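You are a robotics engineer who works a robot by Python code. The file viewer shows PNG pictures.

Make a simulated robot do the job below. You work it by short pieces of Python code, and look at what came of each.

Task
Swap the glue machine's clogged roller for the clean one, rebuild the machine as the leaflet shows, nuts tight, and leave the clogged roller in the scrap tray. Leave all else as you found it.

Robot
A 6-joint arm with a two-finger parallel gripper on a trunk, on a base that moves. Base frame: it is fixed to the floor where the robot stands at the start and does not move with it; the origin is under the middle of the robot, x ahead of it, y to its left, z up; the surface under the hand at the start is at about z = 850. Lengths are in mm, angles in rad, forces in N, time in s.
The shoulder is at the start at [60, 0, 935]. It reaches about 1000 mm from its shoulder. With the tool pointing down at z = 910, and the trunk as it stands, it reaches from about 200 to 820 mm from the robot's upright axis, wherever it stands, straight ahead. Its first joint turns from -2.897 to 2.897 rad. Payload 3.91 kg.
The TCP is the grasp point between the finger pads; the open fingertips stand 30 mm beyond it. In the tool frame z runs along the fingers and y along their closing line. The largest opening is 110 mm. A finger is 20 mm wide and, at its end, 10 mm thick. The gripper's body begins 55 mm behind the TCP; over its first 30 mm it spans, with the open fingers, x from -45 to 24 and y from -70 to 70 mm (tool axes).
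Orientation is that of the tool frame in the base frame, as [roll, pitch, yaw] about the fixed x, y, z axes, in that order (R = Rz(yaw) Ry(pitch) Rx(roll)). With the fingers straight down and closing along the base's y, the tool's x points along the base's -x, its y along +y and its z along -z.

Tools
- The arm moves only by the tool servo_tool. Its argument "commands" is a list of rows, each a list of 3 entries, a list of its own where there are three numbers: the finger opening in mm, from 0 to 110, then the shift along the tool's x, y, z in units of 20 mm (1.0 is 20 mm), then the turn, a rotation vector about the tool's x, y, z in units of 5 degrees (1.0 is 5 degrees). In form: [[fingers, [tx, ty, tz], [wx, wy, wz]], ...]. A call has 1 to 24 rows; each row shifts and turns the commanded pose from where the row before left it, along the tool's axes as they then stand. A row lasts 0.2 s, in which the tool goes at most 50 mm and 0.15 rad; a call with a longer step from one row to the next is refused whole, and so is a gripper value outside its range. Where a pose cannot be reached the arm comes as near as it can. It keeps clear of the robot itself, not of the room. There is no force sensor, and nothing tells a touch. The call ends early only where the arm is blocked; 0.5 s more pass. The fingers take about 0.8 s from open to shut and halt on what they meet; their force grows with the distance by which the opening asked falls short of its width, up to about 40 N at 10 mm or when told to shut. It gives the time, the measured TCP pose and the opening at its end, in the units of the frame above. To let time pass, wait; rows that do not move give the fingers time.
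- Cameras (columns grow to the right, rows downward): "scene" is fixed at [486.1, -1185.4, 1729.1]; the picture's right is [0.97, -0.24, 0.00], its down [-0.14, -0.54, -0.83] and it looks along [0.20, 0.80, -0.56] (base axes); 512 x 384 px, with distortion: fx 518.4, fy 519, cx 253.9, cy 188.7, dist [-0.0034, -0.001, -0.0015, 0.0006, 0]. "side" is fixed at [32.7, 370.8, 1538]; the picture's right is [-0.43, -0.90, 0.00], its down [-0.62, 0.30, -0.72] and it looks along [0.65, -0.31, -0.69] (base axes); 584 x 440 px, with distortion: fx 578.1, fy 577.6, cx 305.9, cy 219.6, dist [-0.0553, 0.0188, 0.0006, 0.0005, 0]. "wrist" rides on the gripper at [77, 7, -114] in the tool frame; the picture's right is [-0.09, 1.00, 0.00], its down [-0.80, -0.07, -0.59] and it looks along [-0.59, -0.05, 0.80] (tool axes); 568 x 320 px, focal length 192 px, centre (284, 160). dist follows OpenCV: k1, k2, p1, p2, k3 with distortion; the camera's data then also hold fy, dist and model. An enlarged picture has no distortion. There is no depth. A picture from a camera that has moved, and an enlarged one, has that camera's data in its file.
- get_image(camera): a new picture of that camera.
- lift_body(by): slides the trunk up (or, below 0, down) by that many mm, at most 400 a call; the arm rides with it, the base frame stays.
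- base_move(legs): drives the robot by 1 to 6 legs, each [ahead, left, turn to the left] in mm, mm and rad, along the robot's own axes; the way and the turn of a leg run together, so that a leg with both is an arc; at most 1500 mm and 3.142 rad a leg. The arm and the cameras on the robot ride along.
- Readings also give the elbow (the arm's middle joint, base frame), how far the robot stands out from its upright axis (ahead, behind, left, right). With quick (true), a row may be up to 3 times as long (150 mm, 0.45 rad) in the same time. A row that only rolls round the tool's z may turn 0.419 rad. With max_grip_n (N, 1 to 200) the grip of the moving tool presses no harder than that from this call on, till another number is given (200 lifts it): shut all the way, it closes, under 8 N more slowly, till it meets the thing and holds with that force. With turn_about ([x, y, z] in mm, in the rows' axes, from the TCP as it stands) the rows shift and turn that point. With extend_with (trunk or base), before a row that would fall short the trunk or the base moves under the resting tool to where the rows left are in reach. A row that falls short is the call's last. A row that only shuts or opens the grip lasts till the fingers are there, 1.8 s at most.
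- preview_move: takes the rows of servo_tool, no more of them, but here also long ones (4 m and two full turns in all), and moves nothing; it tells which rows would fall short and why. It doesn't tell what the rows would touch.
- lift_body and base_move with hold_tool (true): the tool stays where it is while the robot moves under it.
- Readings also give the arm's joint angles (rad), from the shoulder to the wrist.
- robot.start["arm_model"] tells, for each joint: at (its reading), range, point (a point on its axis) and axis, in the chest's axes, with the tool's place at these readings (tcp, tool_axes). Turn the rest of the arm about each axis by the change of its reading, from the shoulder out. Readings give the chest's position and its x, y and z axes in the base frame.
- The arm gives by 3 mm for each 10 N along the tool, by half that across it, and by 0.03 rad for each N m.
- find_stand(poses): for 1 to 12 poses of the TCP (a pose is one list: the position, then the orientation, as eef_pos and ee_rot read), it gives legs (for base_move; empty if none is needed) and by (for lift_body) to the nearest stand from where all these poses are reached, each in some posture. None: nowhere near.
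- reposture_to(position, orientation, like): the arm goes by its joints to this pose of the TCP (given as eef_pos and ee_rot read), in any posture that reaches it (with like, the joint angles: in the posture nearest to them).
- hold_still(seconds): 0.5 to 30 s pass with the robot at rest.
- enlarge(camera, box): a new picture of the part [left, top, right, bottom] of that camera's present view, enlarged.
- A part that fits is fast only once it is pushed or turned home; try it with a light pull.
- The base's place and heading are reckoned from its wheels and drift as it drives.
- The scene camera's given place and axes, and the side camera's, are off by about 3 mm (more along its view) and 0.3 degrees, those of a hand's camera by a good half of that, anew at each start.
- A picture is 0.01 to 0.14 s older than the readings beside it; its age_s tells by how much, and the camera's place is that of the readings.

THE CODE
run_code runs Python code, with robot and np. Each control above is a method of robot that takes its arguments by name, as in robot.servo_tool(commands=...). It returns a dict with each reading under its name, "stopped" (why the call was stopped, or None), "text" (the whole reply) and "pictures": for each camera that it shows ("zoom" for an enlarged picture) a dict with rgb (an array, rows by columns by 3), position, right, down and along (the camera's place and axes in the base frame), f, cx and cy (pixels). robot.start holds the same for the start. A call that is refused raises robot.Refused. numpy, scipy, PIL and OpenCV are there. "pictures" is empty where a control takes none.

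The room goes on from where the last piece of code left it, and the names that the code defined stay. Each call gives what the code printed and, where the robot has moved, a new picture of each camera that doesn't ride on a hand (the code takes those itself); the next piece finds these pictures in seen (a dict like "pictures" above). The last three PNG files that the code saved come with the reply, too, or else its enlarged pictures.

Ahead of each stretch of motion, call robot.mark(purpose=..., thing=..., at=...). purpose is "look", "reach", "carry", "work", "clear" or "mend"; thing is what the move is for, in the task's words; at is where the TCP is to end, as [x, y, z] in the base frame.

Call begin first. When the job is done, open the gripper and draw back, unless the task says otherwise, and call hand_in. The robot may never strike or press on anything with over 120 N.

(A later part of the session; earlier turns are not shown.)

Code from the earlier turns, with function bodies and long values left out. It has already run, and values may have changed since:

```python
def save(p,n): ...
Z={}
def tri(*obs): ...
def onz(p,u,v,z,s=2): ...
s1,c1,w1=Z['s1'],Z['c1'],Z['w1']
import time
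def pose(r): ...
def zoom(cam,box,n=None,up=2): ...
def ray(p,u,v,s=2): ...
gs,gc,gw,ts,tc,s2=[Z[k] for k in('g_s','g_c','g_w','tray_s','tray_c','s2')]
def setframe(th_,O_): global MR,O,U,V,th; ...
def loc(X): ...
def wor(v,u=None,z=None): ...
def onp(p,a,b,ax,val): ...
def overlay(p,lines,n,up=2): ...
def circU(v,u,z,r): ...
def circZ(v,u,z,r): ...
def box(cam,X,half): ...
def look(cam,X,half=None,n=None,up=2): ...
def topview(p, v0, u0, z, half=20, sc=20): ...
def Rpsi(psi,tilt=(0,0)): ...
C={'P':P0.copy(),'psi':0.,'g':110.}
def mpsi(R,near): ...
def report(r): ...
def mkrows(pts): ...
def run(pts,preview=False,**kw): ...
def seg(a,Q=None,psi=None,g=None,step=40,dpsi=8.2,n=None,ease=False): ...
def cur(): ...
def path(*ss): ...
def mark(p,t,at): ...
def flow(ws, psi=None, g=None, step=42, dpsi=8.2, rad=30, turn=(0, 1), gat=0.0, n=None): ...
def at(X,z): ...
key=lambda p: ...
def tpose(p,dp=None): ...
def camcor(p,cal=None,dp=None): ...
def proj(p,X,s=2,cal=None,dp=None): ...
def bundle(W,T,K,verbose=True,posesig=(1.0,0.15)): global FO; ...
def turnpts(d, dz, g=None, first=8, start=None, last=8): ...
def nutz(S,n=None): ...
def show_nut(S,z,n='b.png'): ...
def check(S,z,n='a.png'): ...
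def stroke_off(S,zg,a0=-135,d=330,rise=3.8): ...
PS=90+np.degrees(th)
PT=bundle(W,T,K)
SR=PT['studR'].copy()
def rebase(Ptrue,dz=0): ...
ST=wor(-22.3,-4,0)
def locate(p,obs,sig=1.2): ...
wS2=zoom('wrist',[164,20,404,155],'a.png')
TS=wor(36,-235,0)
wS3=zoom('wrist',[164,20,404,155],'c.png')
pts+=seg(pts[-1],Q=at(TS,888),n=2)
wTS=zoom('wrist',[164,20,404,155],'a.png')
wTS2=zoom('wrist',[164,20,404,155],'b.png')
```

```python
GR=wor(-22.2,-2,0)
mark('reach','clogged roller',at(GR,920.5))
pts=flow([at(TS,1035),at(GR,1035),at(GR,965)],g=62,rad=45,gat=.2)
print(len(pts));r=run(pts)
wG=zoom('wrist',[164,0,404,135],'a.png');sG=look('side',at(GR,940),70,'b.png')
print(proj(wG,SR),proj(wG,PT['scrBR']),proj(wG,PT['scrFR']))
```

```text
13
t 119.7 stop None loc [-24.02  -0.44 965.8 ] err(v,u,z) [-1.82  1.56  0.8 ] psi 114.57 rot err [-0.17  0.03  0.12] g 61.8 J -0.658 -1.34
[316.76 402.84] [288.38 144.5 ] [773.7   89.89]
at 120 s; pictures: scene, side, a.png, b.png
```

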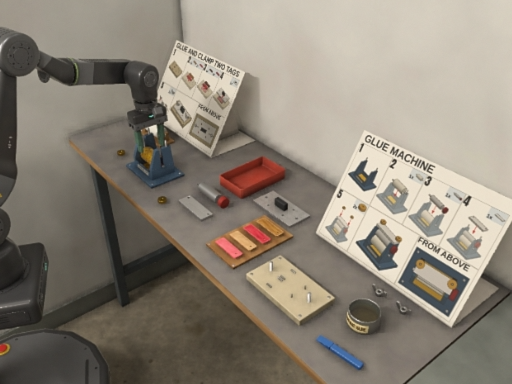

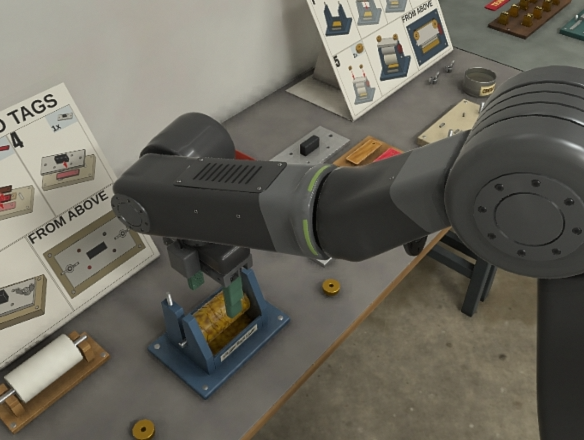

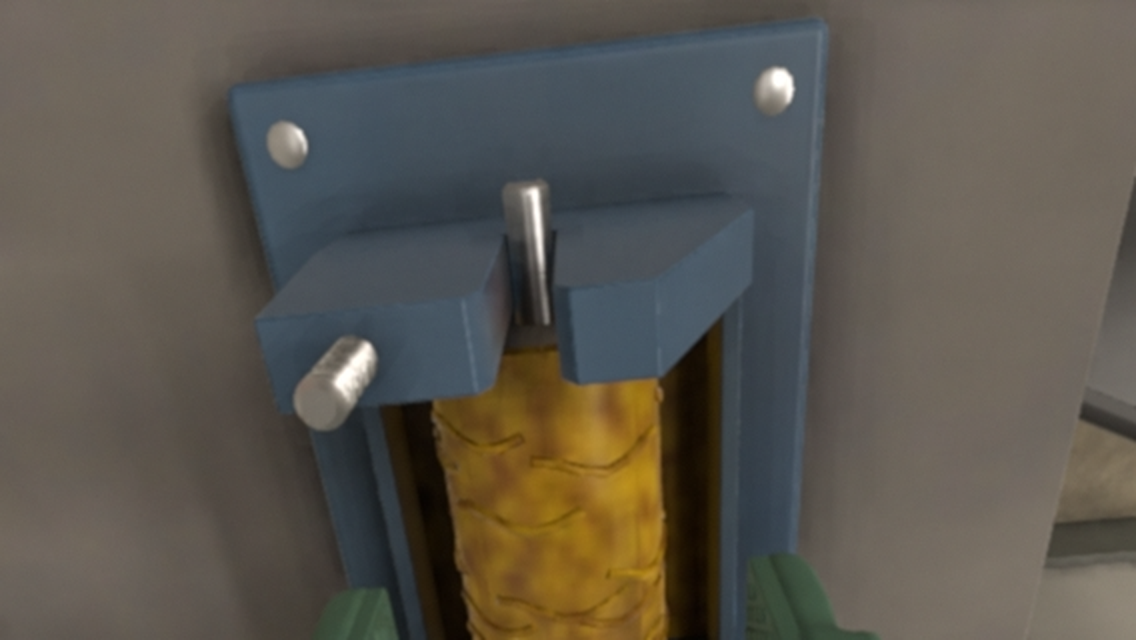

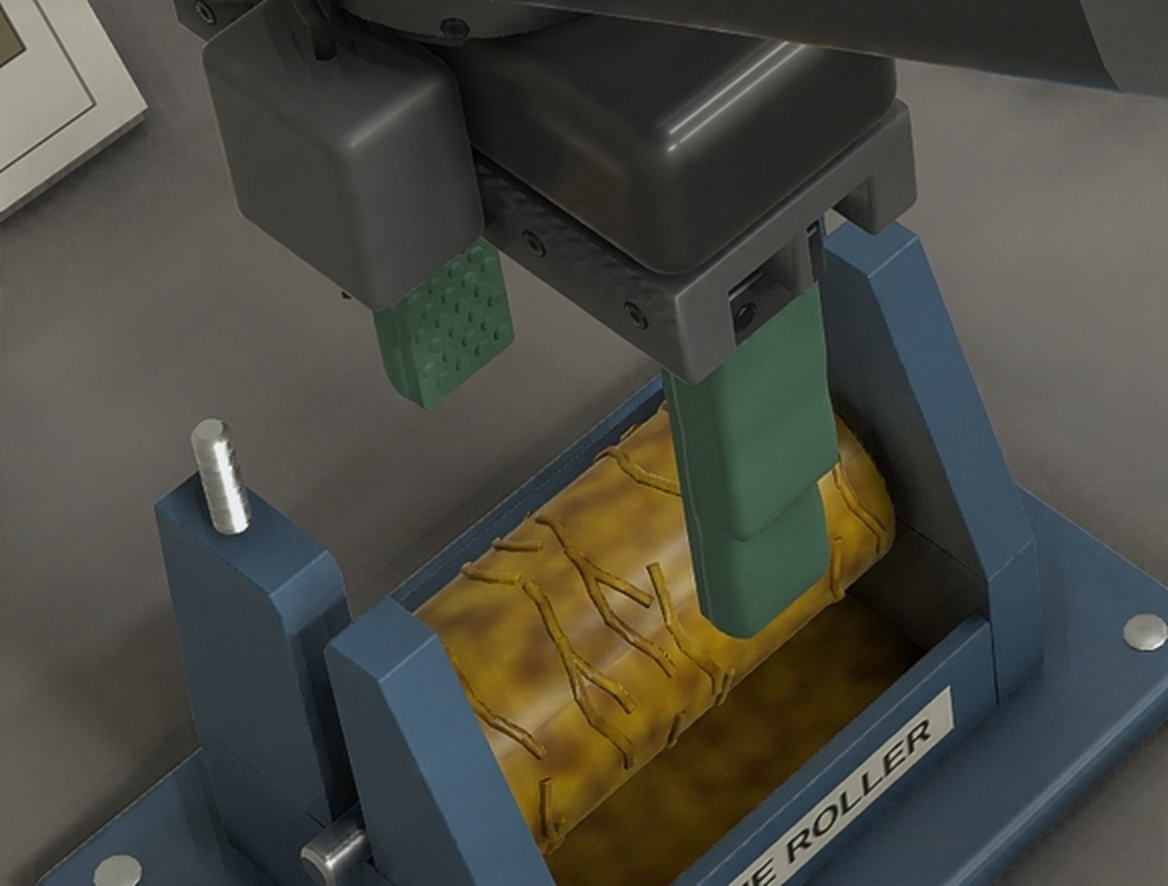

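```python
Pt=locate(wG,[(SR,319,407),(PT['scrBR'],288,145),(PT['scrFR'],774,90)])
print('axle',onp(wG,526,186,2,899.2),onp(wG,533,322,2,899.2))
rebase(Pt,0)
GR=wor(-22.2,-3,0)
mark('reach','clogged roller',at(GR,920.5))
pts=path(dict(Q=at(GR,920.5),n=4,ease=True));pts+=seg(pts[-1],g=0)
r=run(pts)
wG2=zoom('wrist',[164,20,404,155],'a.png');sG2=look('side',at(GR,940),70,'b.png')
tr=[loc(tri((ts,*a),(tc,*b))[0]) for a,b in[((440,124),(815,297)),((105,350),(590,168)),((705,684),(153,360)),((1028,415),(375,510))]]
print(tr,np.mean(tr,0))
TR=wor(176,-245,0)
pts=flow([at(GR,1050),at(TR,1010),at(TR,896)],psi=PS-90,turn=(.3,.75),rad=40)
print(len(pts));run(pts,preview=True)
```

```text
true tool [-23.79  -0.75 965.58] psi 114.54 corr [ 0.22 -0.3  -0.22] [ 0.12  0.07 -0.03] res 0.3
axle [-22.22 -65.5  899.2 ] [-21.04 -44.17 899.2 ]
t 121.9 stop None loc [-21.33  -1.55 920.2 ] err(v,u,z) [ 0.87  1.45 -0.3 ] psi 114.57 rot err [-0.29  0.15  0.12] g 42.4 J -0.654 -1.344
[array([ 274.26, -294.13,  884.28]), array([ 270.99, -190.  ,  883.54]), array([  96.59, -196.64,  883.63]), array([ 100.75, -301.75,  883.97])] [ 185.65 -245.63  883.86]
21
every row is in reach
at 122 s; pictures: scene, side, a.png, b.png
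```

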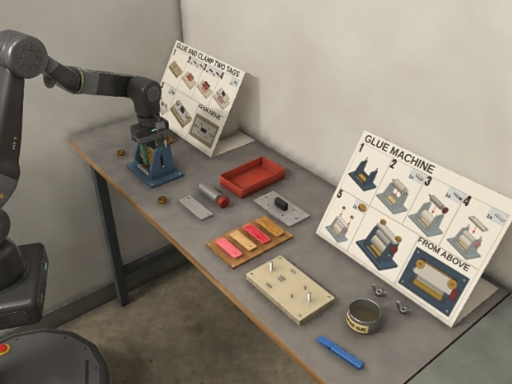

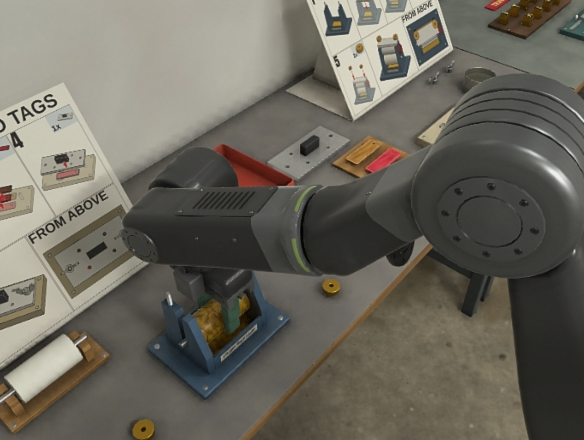

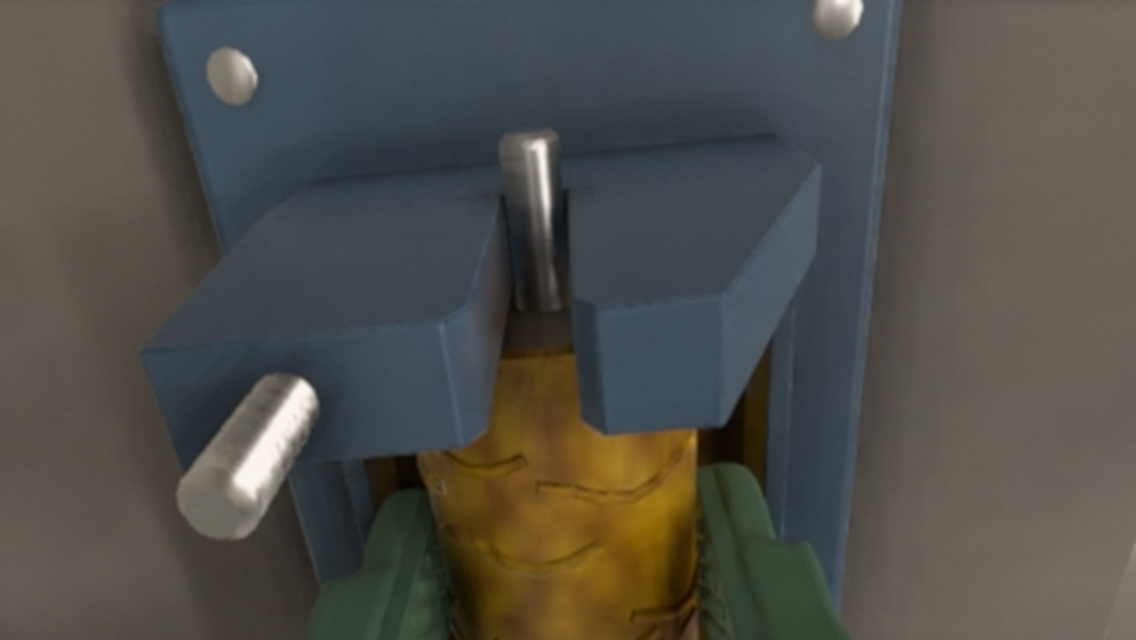

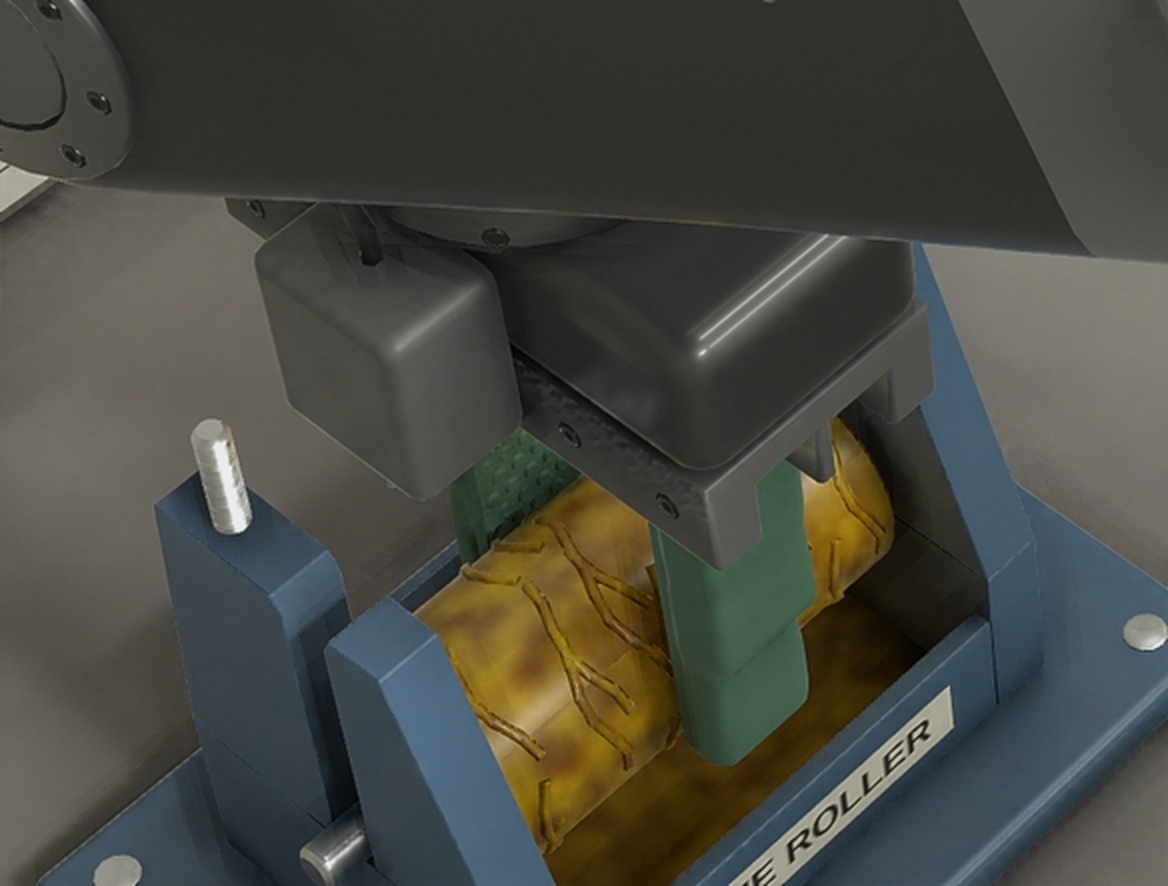

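```python
locate(wG2,[(SR,217,508),(PT['scrBR'],232,76),(PT['scrFR'],838,14)])
TR=wor(176,-246,0)
mark('carry','clogged roller',at(TR,896))
up=path(dict(Q=at(GR,928),n=1),dict(Q=at(GR,988),n=4))
sv=cur();C['P']=up[-1][0]
pts=flow([at(GR,1065),at(TR,990),at(TR,906)],psi=PS-88,turn=(.2,.78),rad=42)
C['P']=sv[0]
pts=up+pts;pts+=seg(pts[-1],Q=at(TR,897),n=2)
print(len(pts),np.array([np.r_[loc(p[0]),p[1]] for p in pts]).round(0).tolist());run(pts,preview=True)
```

```text
true tool [-22.03  -2.5  919.79] psi 114.79 corr [-0.7  -0.95 -0.41] [0.01 0.23 0.22] res 1.4
25 [[-22.0, -3.0, 928.0, 114.0], [-22.0, -3.0, 943.0, 114.0], [-22.0, -3.0, 958.0, 114.0], [-22.0, -3.0, 973.0, 114.0], [-22.0, -3.0, 988.0, 114.0], [-22.0, -3.0, 1004.0, 114.0], [-22.0, -3.0, 1034.0, 114.0], [-5.0, -24.0, 1058.0, 114.0], [11.0, -43.0, 1053.0, 107.0], [25.0, -61.0, 1047.0, 99.0], [40.0, -79.0, 1041.0, 91.0], [55.0, -97.0, 1036.0, 83.0], [69.0, -115.0, 1030.0, 75.0], [84.0, -133.0, 1025.0, 67.0], [99.0, -151.0, 1019.0, 59.0], [113.0, -169.0, 1014.0, 51.0], [128.0, -187.0, 1008.0, 43.0], [143.0, -205.0, 1003.0, 35.0], [157.0, -223.0, 996.0, 27.0], [174.0, -243.0, 970.0, 26.0], [176.0, -246.0, 939.0, 26.0], [176.0, -246.0, 917.0, 26.0], [176.0, -246.0, 906.0, 26.0], [176.0, -246.0, 902.0, 26.0], [176.0, -246.0, 897.0, 26.0]]
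every row is in reach
at 122 s; pictures: scene, side
```

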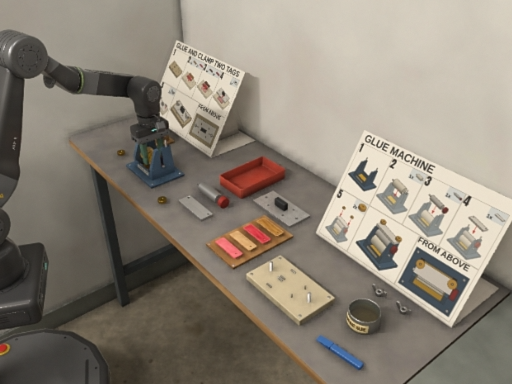

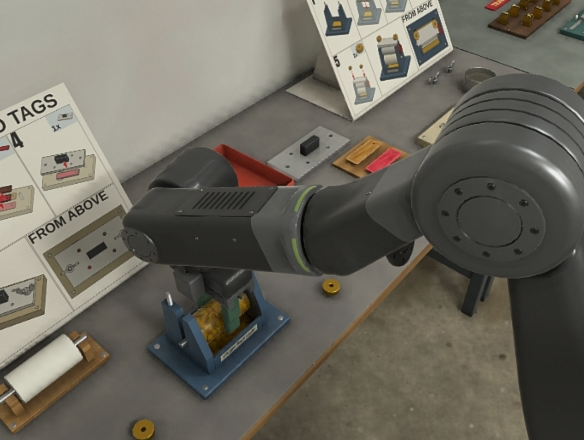

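```python
pts=pts[:21]+[(at(TR,915),pts[-1][1],0),(at(TR,902),pts[-1][1],0),pts[-1]]
r=run(pts);print(r['chest position'],r['joint angles'])
w=zoom('wrist',[134,0,434,170],'a.png');c=look('scene',at(TR,875),50,'b.png');sE=look('side',wor(-22,0,920),70,'c.png')
```

```text
t 127.1 stop None loc [ 175.97 -246.26  896.2 ] err(v,u,z) [-0.03 -0.26 -0.8 ] psi 26.68 rot err [-0.15  0.11  0.23] g 42.4 J -0.264 -0.204
[1.3, 1.2, 935.0] [-0.264, 1.225, 0.0, 0.274, -0.002, 1.642, -0.204]
at 127 s; pictures: scene, side, a.png, b.png, c.png
```

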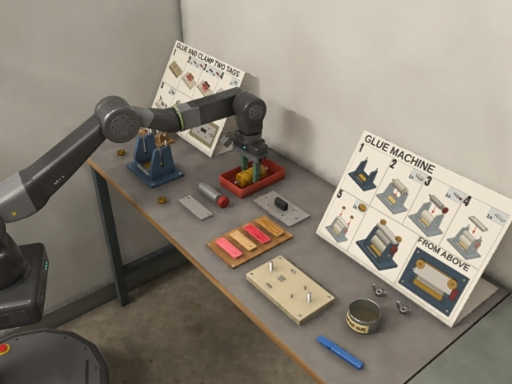

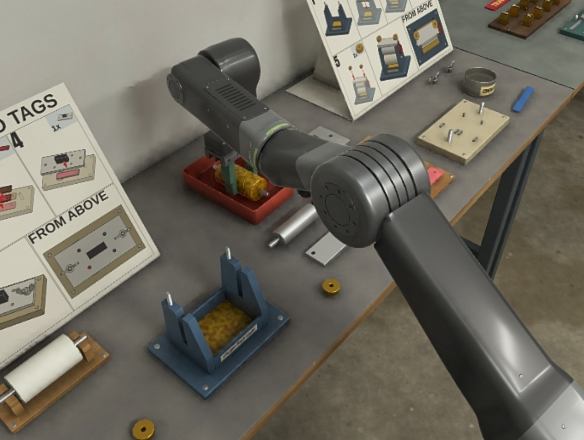

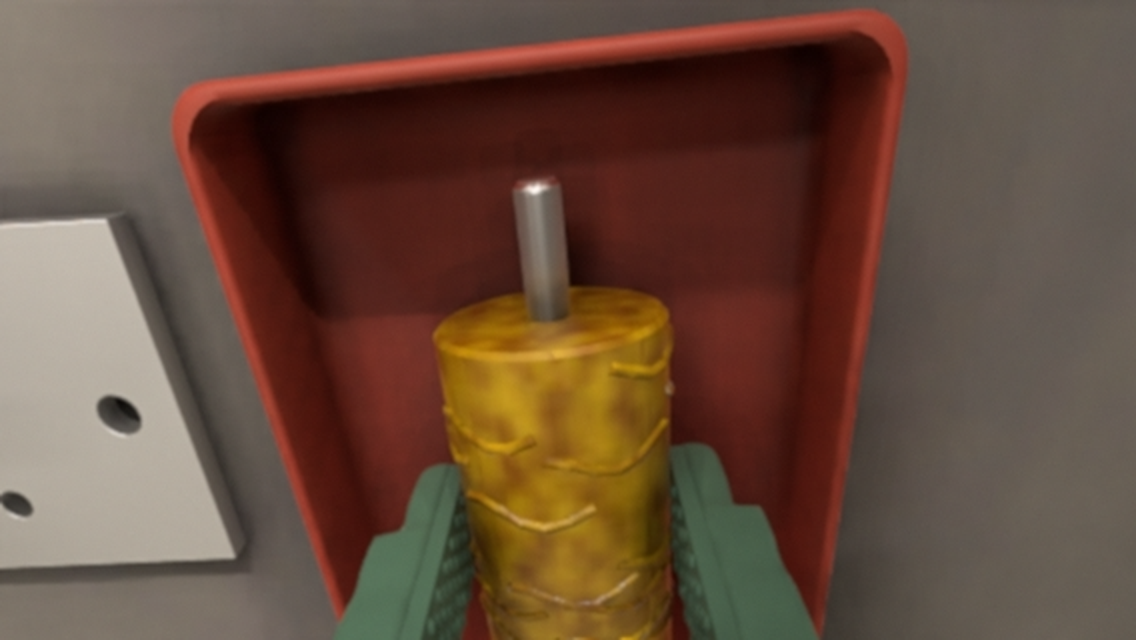

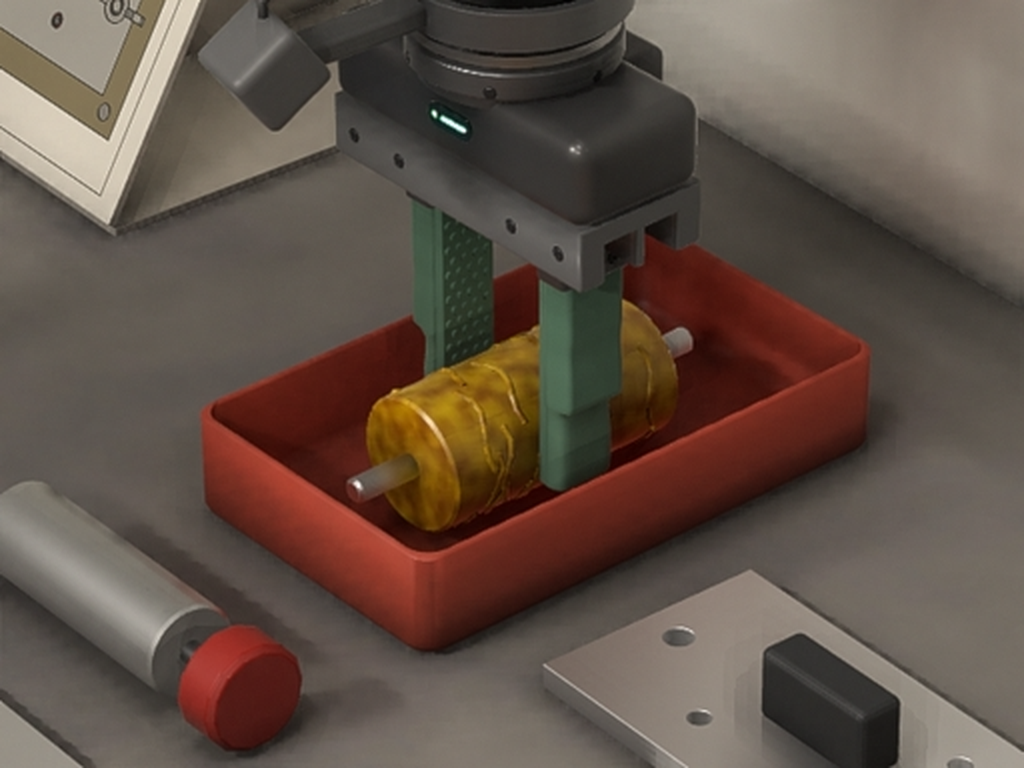

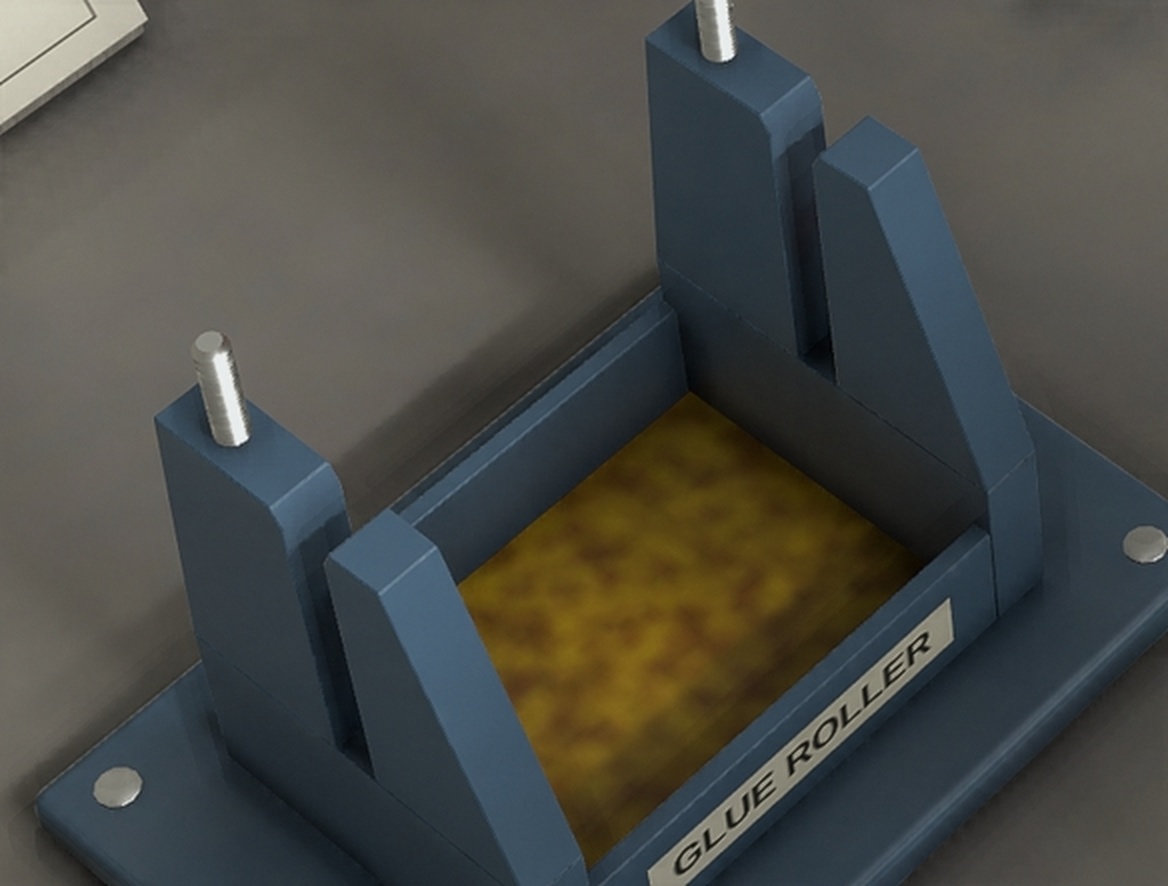

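```python
mark('clear','clogged roller',at(TR,894.5))
r=run(path(dict(Q=at(TR,895),n=1),dict(g=58)))
w=zoom('wrist',[134,0,434,170],'c.png')
cl=zoom('side',[0,320,130,440]);cc=look('scene',wor(98,200,883),43)
CR=loc(tri((Z['cl'],654,121),(c1,589,210))[0]);print(CR, onp(cl,8,604,2,CR[2]))
v1,u1,z1=CR
M=[circU(v1,u1+d,z1,rr) for d,rr in[(0,4),(131,4),(21.5,21.5),(109.5,21.5)]]
overlay(cl,M,'a.png');overlay(cc,M,'b.png')
```

```text
t 127.8 stop None loc [ 176.63 -245.79  894.2 ] err(v,u,z) [ 0.63  0.21 -0.8 ] psi 26.68 rot err [-0.15  0.11  0.23] g 57.4 J -0.264 -0.202
[ 98.25 135.05 882.89] [ 97.66 265.33 882.89]
at 128 s; pictures: scene, side, c.png, a.png, b.png
```

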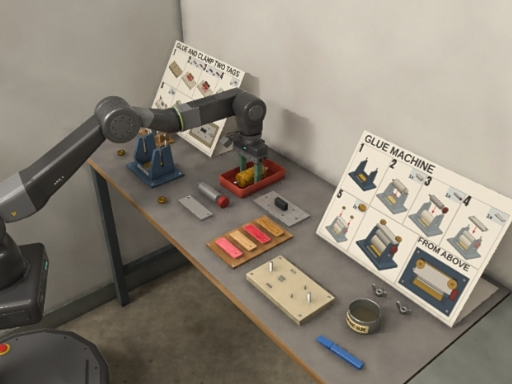

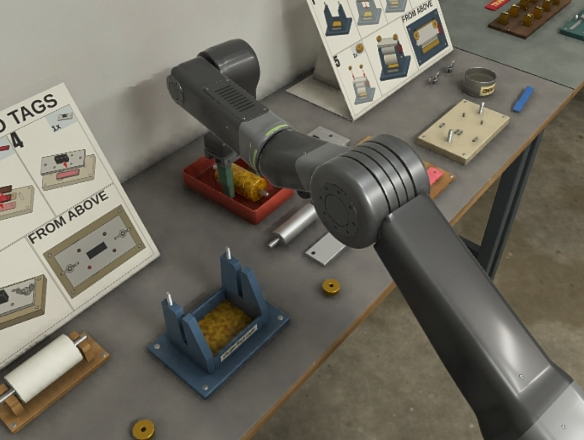

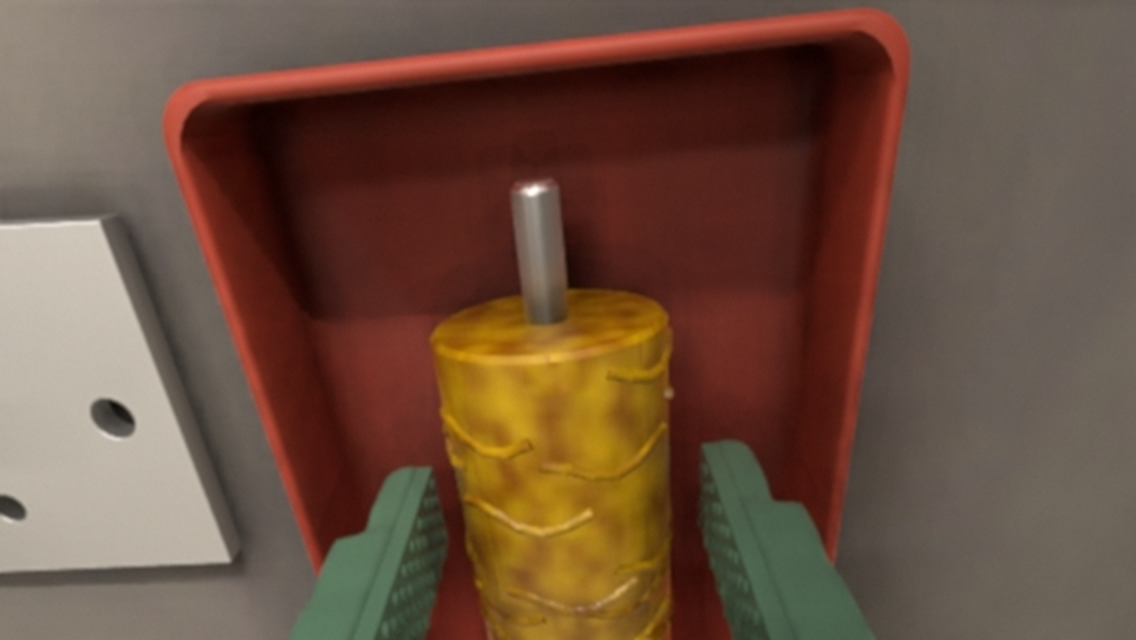

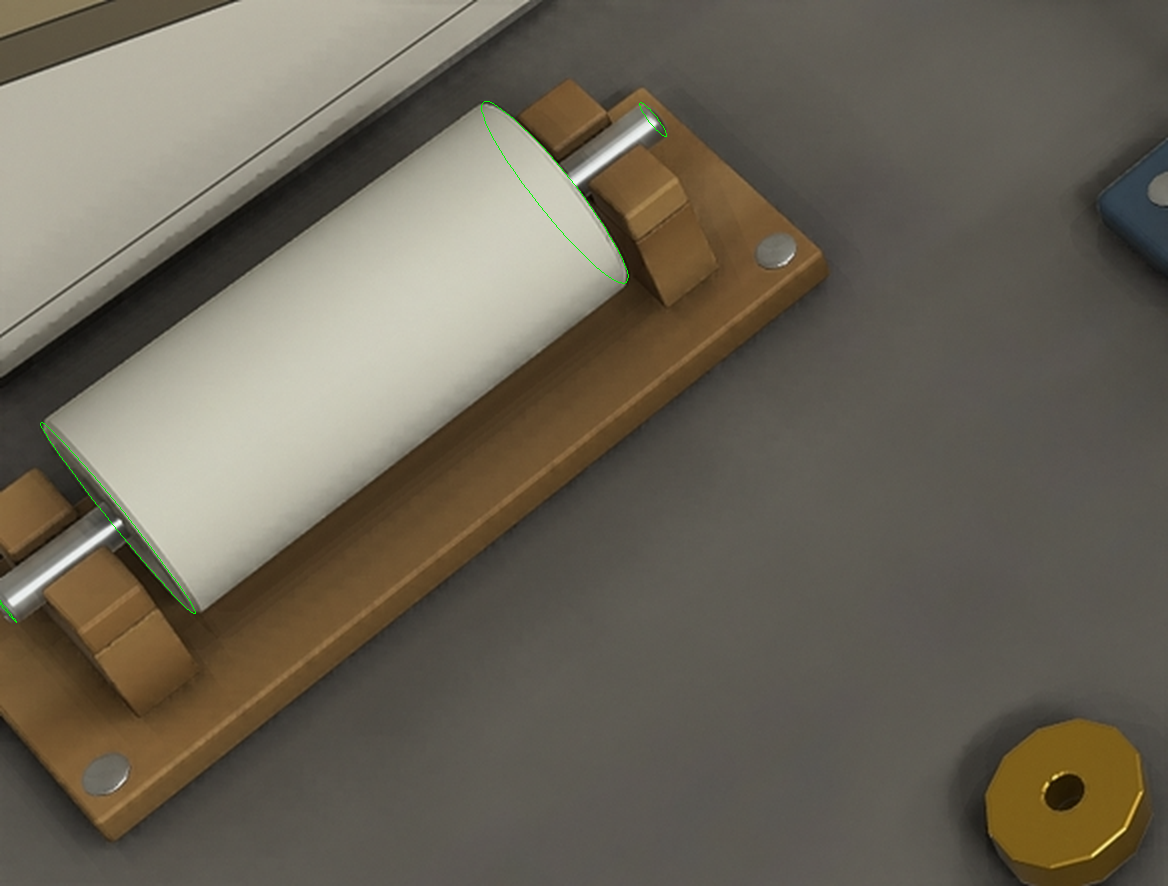

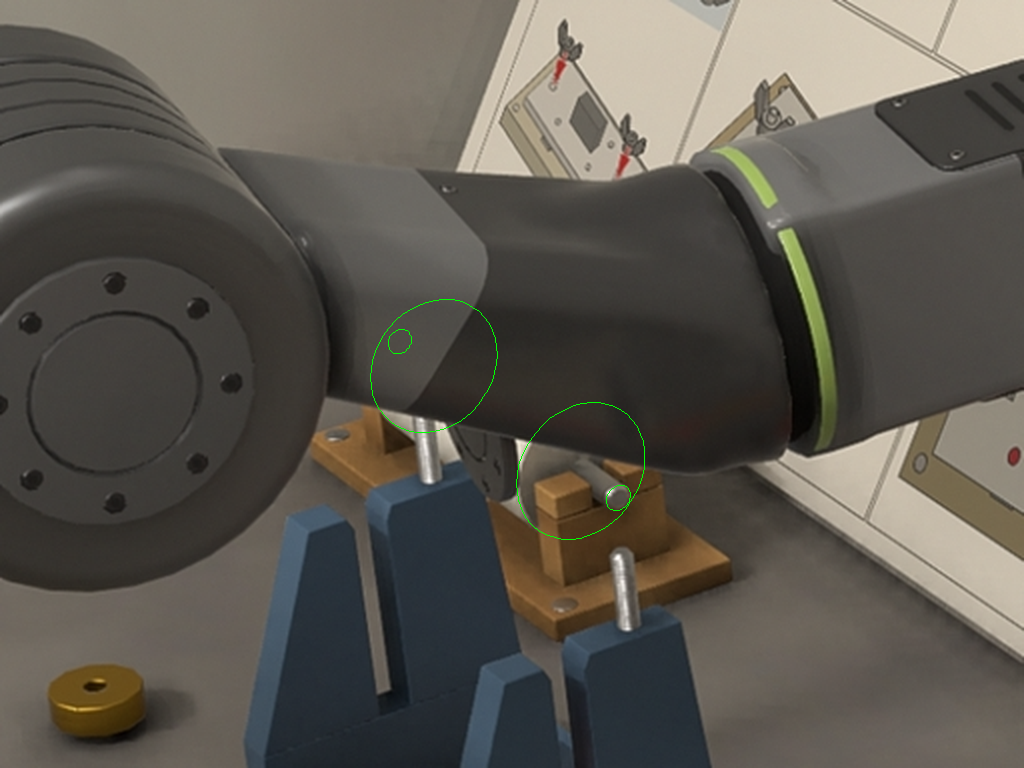

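```python
CL=wor(98.0,197.8,0)
mark('reach','clean roller',at(CL,904))
pts=flow([at(TR,985),wor(110,-90,1050),wor(98,120,1040),at(CL,1010),at(CL,940)],psi=PS,g=62,turn=(.15,.8),rad=45,gat=.2)
print(len(pts),np.array([np.r_[loc(p[0]),p[1]] for p in pts]).round(0).tolist());run(pts,preview=True)
r=run(pts)
wC=zoom('wrist',[164,0,404,135],'a.png');cC=look('scene',wor(98,200,900),43,'b.png')
overlay(wC,M,'a.png')
```

```text
19 [[176.0, -246.0, 911.0, 26.0], [176.0, -246.0, 940.0, 26.0], [172.0, -237.0, 977.0, 26.0], [161.0, -211.0, 999.0, 33.0], [148.0, -181.0, 1012.0, 40.0], [135.0, -150.0, 1025.0, 48.0], [123.0, -120.0, 1037.0, 56.0], [113.0, -87.0, 1046.0, 64.0], [108.0, -52.0, 1048.0, 72.0], [106.0, -16.0, 1046.0, 80.0], [104.0, 19.0, 1045.0, 87.0], [102.0, 54.0, 1043.0, 95.0], [100.0, 90.0, 1041.0, 103.0], [98.0, 125.0, 1035.0, 111.0], [98.0, 161.0, 1024.0, 114.0], [98.0, 191.0, 1001.0, 114.0], [98.0, 198.0, 972.0, 114.0], [98.0, 198.0, 951.0, 114.0], [98.0, 198.0, 940.0, 114.0]]
every row is in reach
t 132.0 stop None loc [ 97.28 197.72 939.6 ] err(v,u,z) [-0.72 -0.08 -0.4 ] psi 114.45 rot err [0.17 0.26 0.  ] g 61.7 J -0.894 -1.101
at 132 s; pictures: scene, side, b.png, a.png
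```

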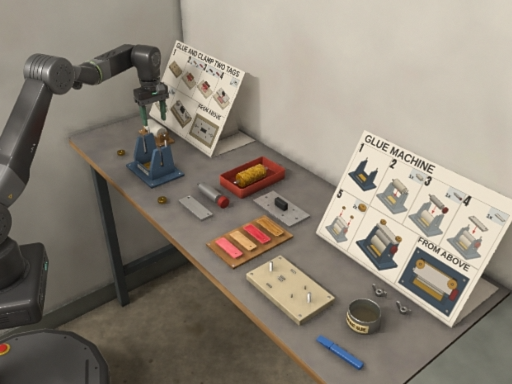

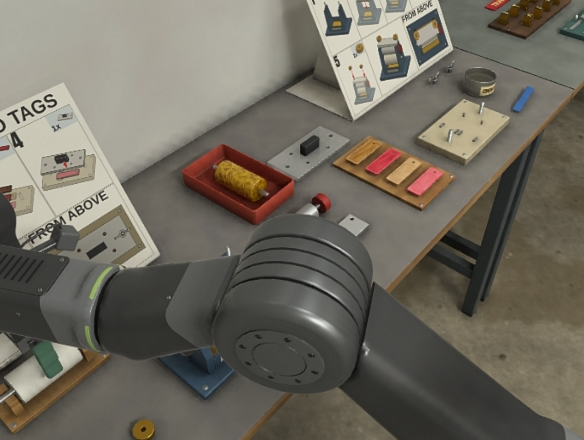

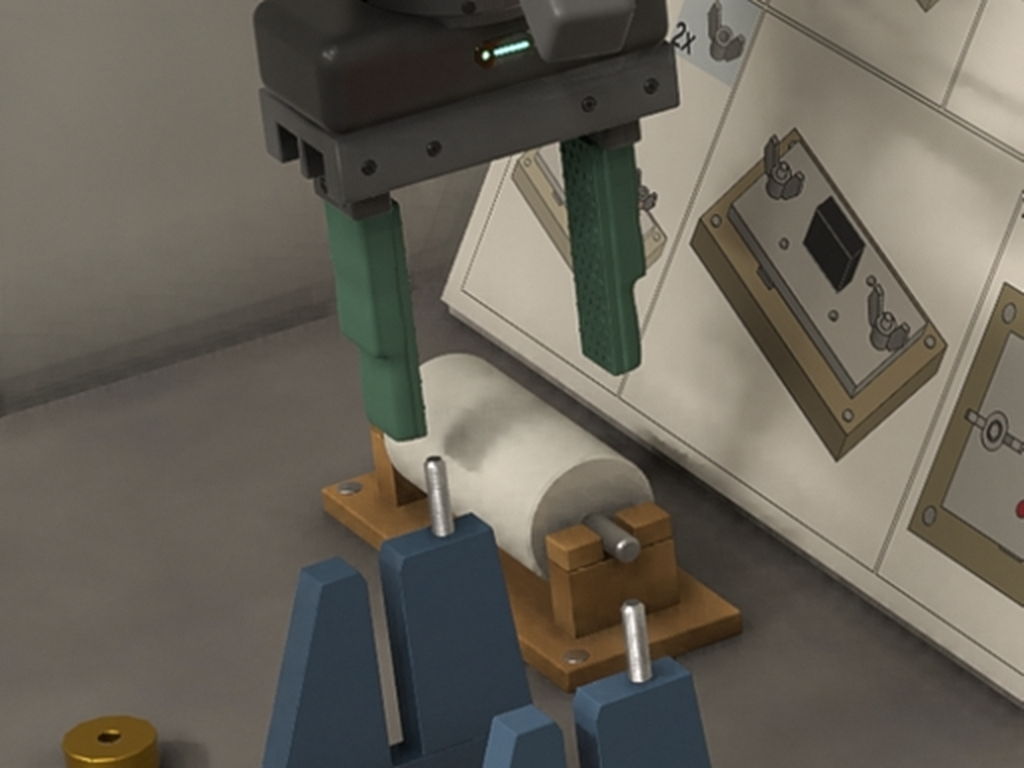

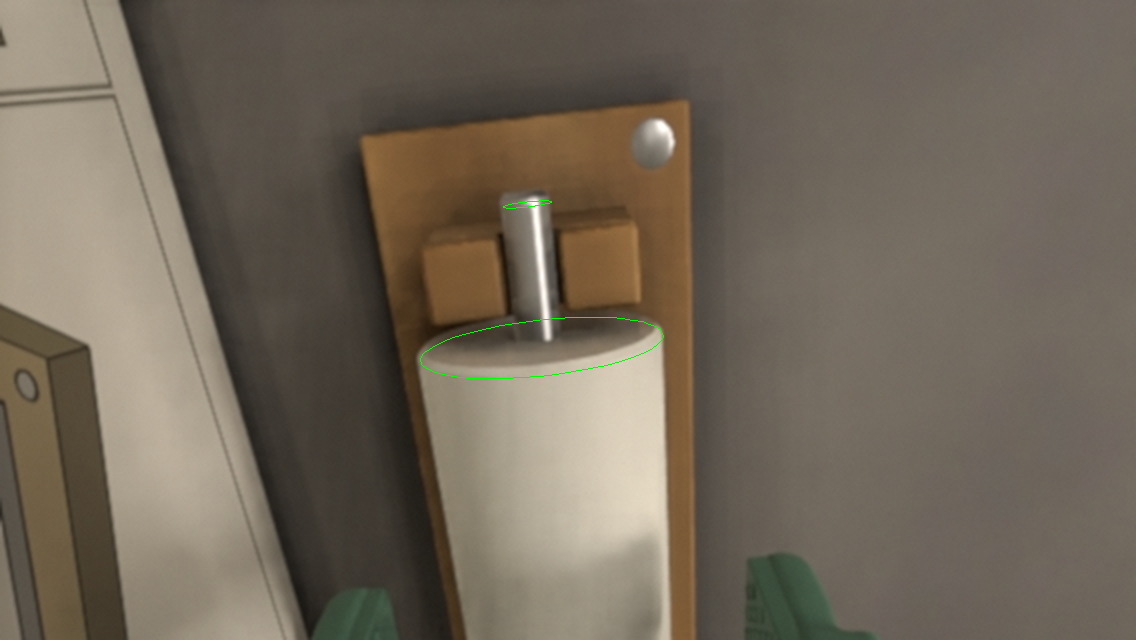

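```python
rebase(wor(97.3,198.7,939.9))
CL=wor(98.2,198.2,0)
mark('reach','clean roller',at(CL,904))
pts=path(dict(Q=at(CL,904),n=3,ease=True));pts+=seg(pts[-1],g=0)
r=run(pts)
wC2=zoom('wrist',[164,20,404,155],'a.png');cC=look('scene',wor(98,200,900),43,'b.png')
```

```text
t 134.0 stop None loc [ 97.56 197.6  902.7 ] err(v,u,z) [-0.64 -0.6  -1.3 ] psi 114.74 rot err [-0.06  0.15  0.29] g 42.5 J -0.892 -1.11
at 134 s; pictures: scene, side, a.png, b.png
```

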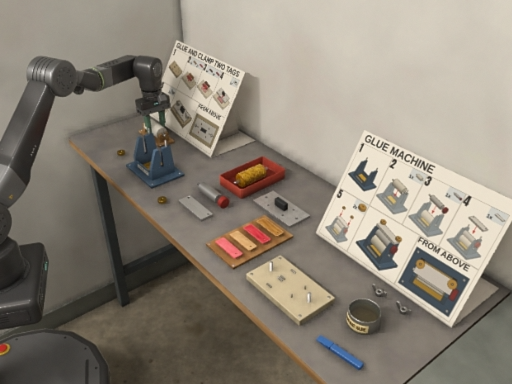

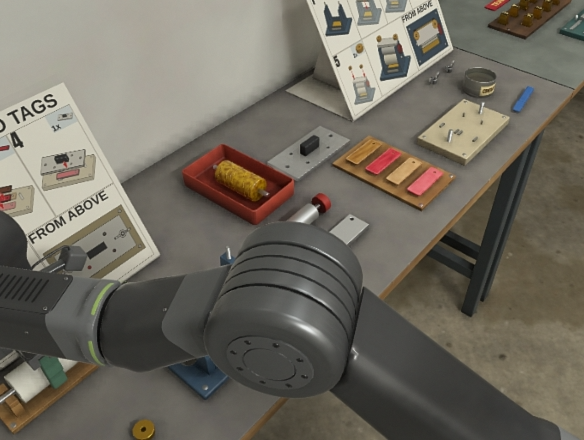

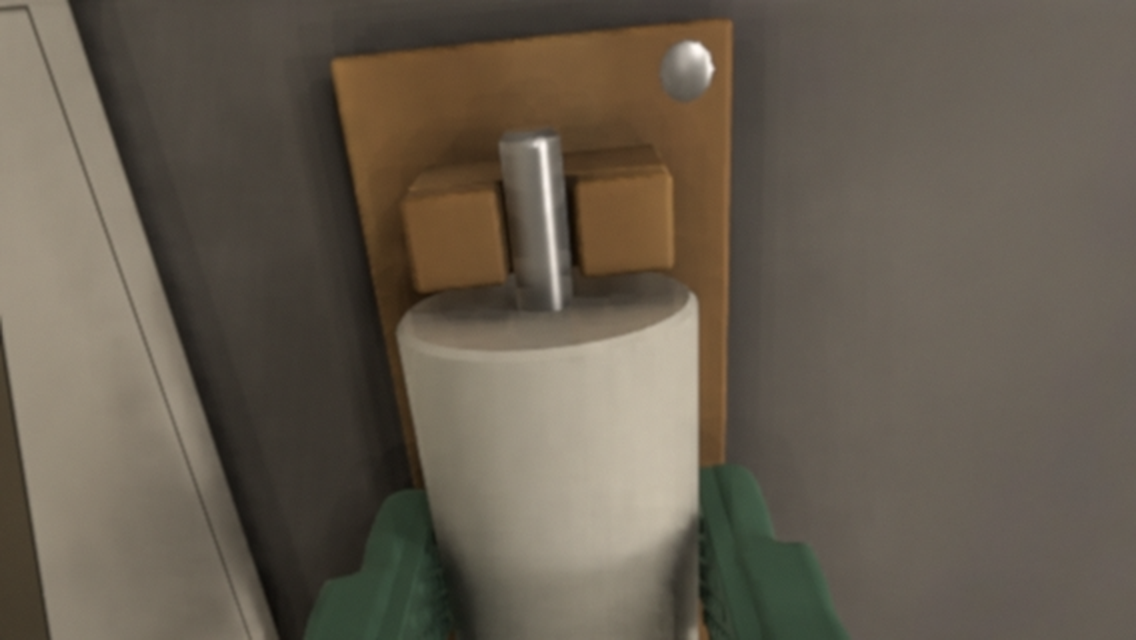

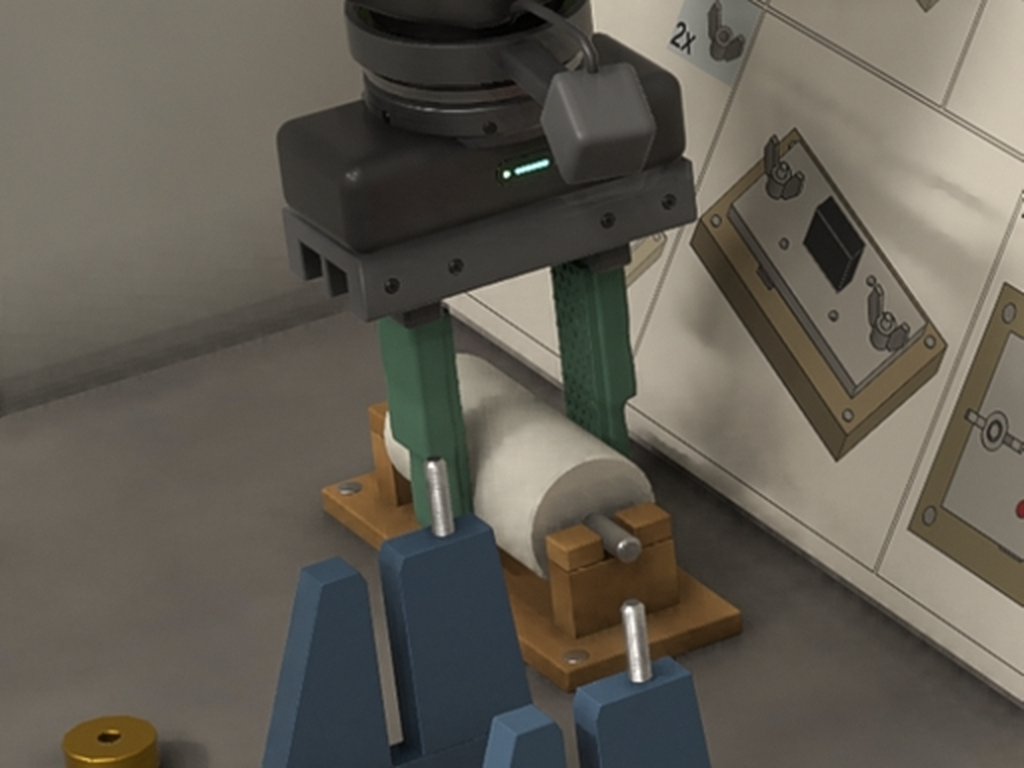

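```python
GR=wor(-22.1,-2.4,0)
mark('carry','clean roller',at(GR,920))
up=path(dict(Q=at(CL,912),n=1))
sv=cur();C['P']=up[-1][0]
pts=flow([at(CL,1058),at(GR,1058),at(GR,1010)],rad=60)
C['P']=sv[0];pts=up+pts;pts+=seg(pts[-1],Q=at(GR,1004),n=1)
print(len(pts),np.array([np.r_[loc(p[0]),p[1]] for p in pts]).round(0).tolist())
r=run(pts)
wI=zoom('wrist',[164,0,404,135],'a.png');sI=look('side',at(GR,975),70,'b.png');cI=look('scene',at(GR,975),43,'c.png')
print(proj(wI,SR),proj(wI,PT['scrBR']),proj(wI,PT['scrFR']))
```

```text
14 [[98.0, 198.0, 912.0, 114.0], [98.0, 198.0, 928.0, 114.0], [98.0, 198.0, 958.0, 114.0], [98.0, 198.0, 998.0, 114.0], [93.0, 189.0, 1037.0, 114.0], [75.0, 160.0, 1057.0, 114.0], [54.0, 124.0, 1058.0, 114.0], [33.0, 89.0, 1058.0, 114.0], [12.0, 54.0, 1058.0, 114.0], [-9.0, 20.0, 1058.0, 114.0], [-22.0, -1.0, 1043.0, 114.0], [-22.0, -2.0, 1021.0, 114.0], [-22.0, -2.0, 1010.0, 114.0], [-22.0, -2.0, 1004.0, 114.0]]
t 137.3 stop None loc [ -21.     -4.45 1003.4 ] err(v,u,z) [ 1.1  -2.05 -0.6 ] psi 114.74 rot err [-0.06  0.15  0.29] g 42.5 J -0.649 -1.353
[400.17 357.9 ] [342.92 153.65] [756.13 109.02]
at 137 s; pictures: scene, side, a.png, b.png, c.png
```

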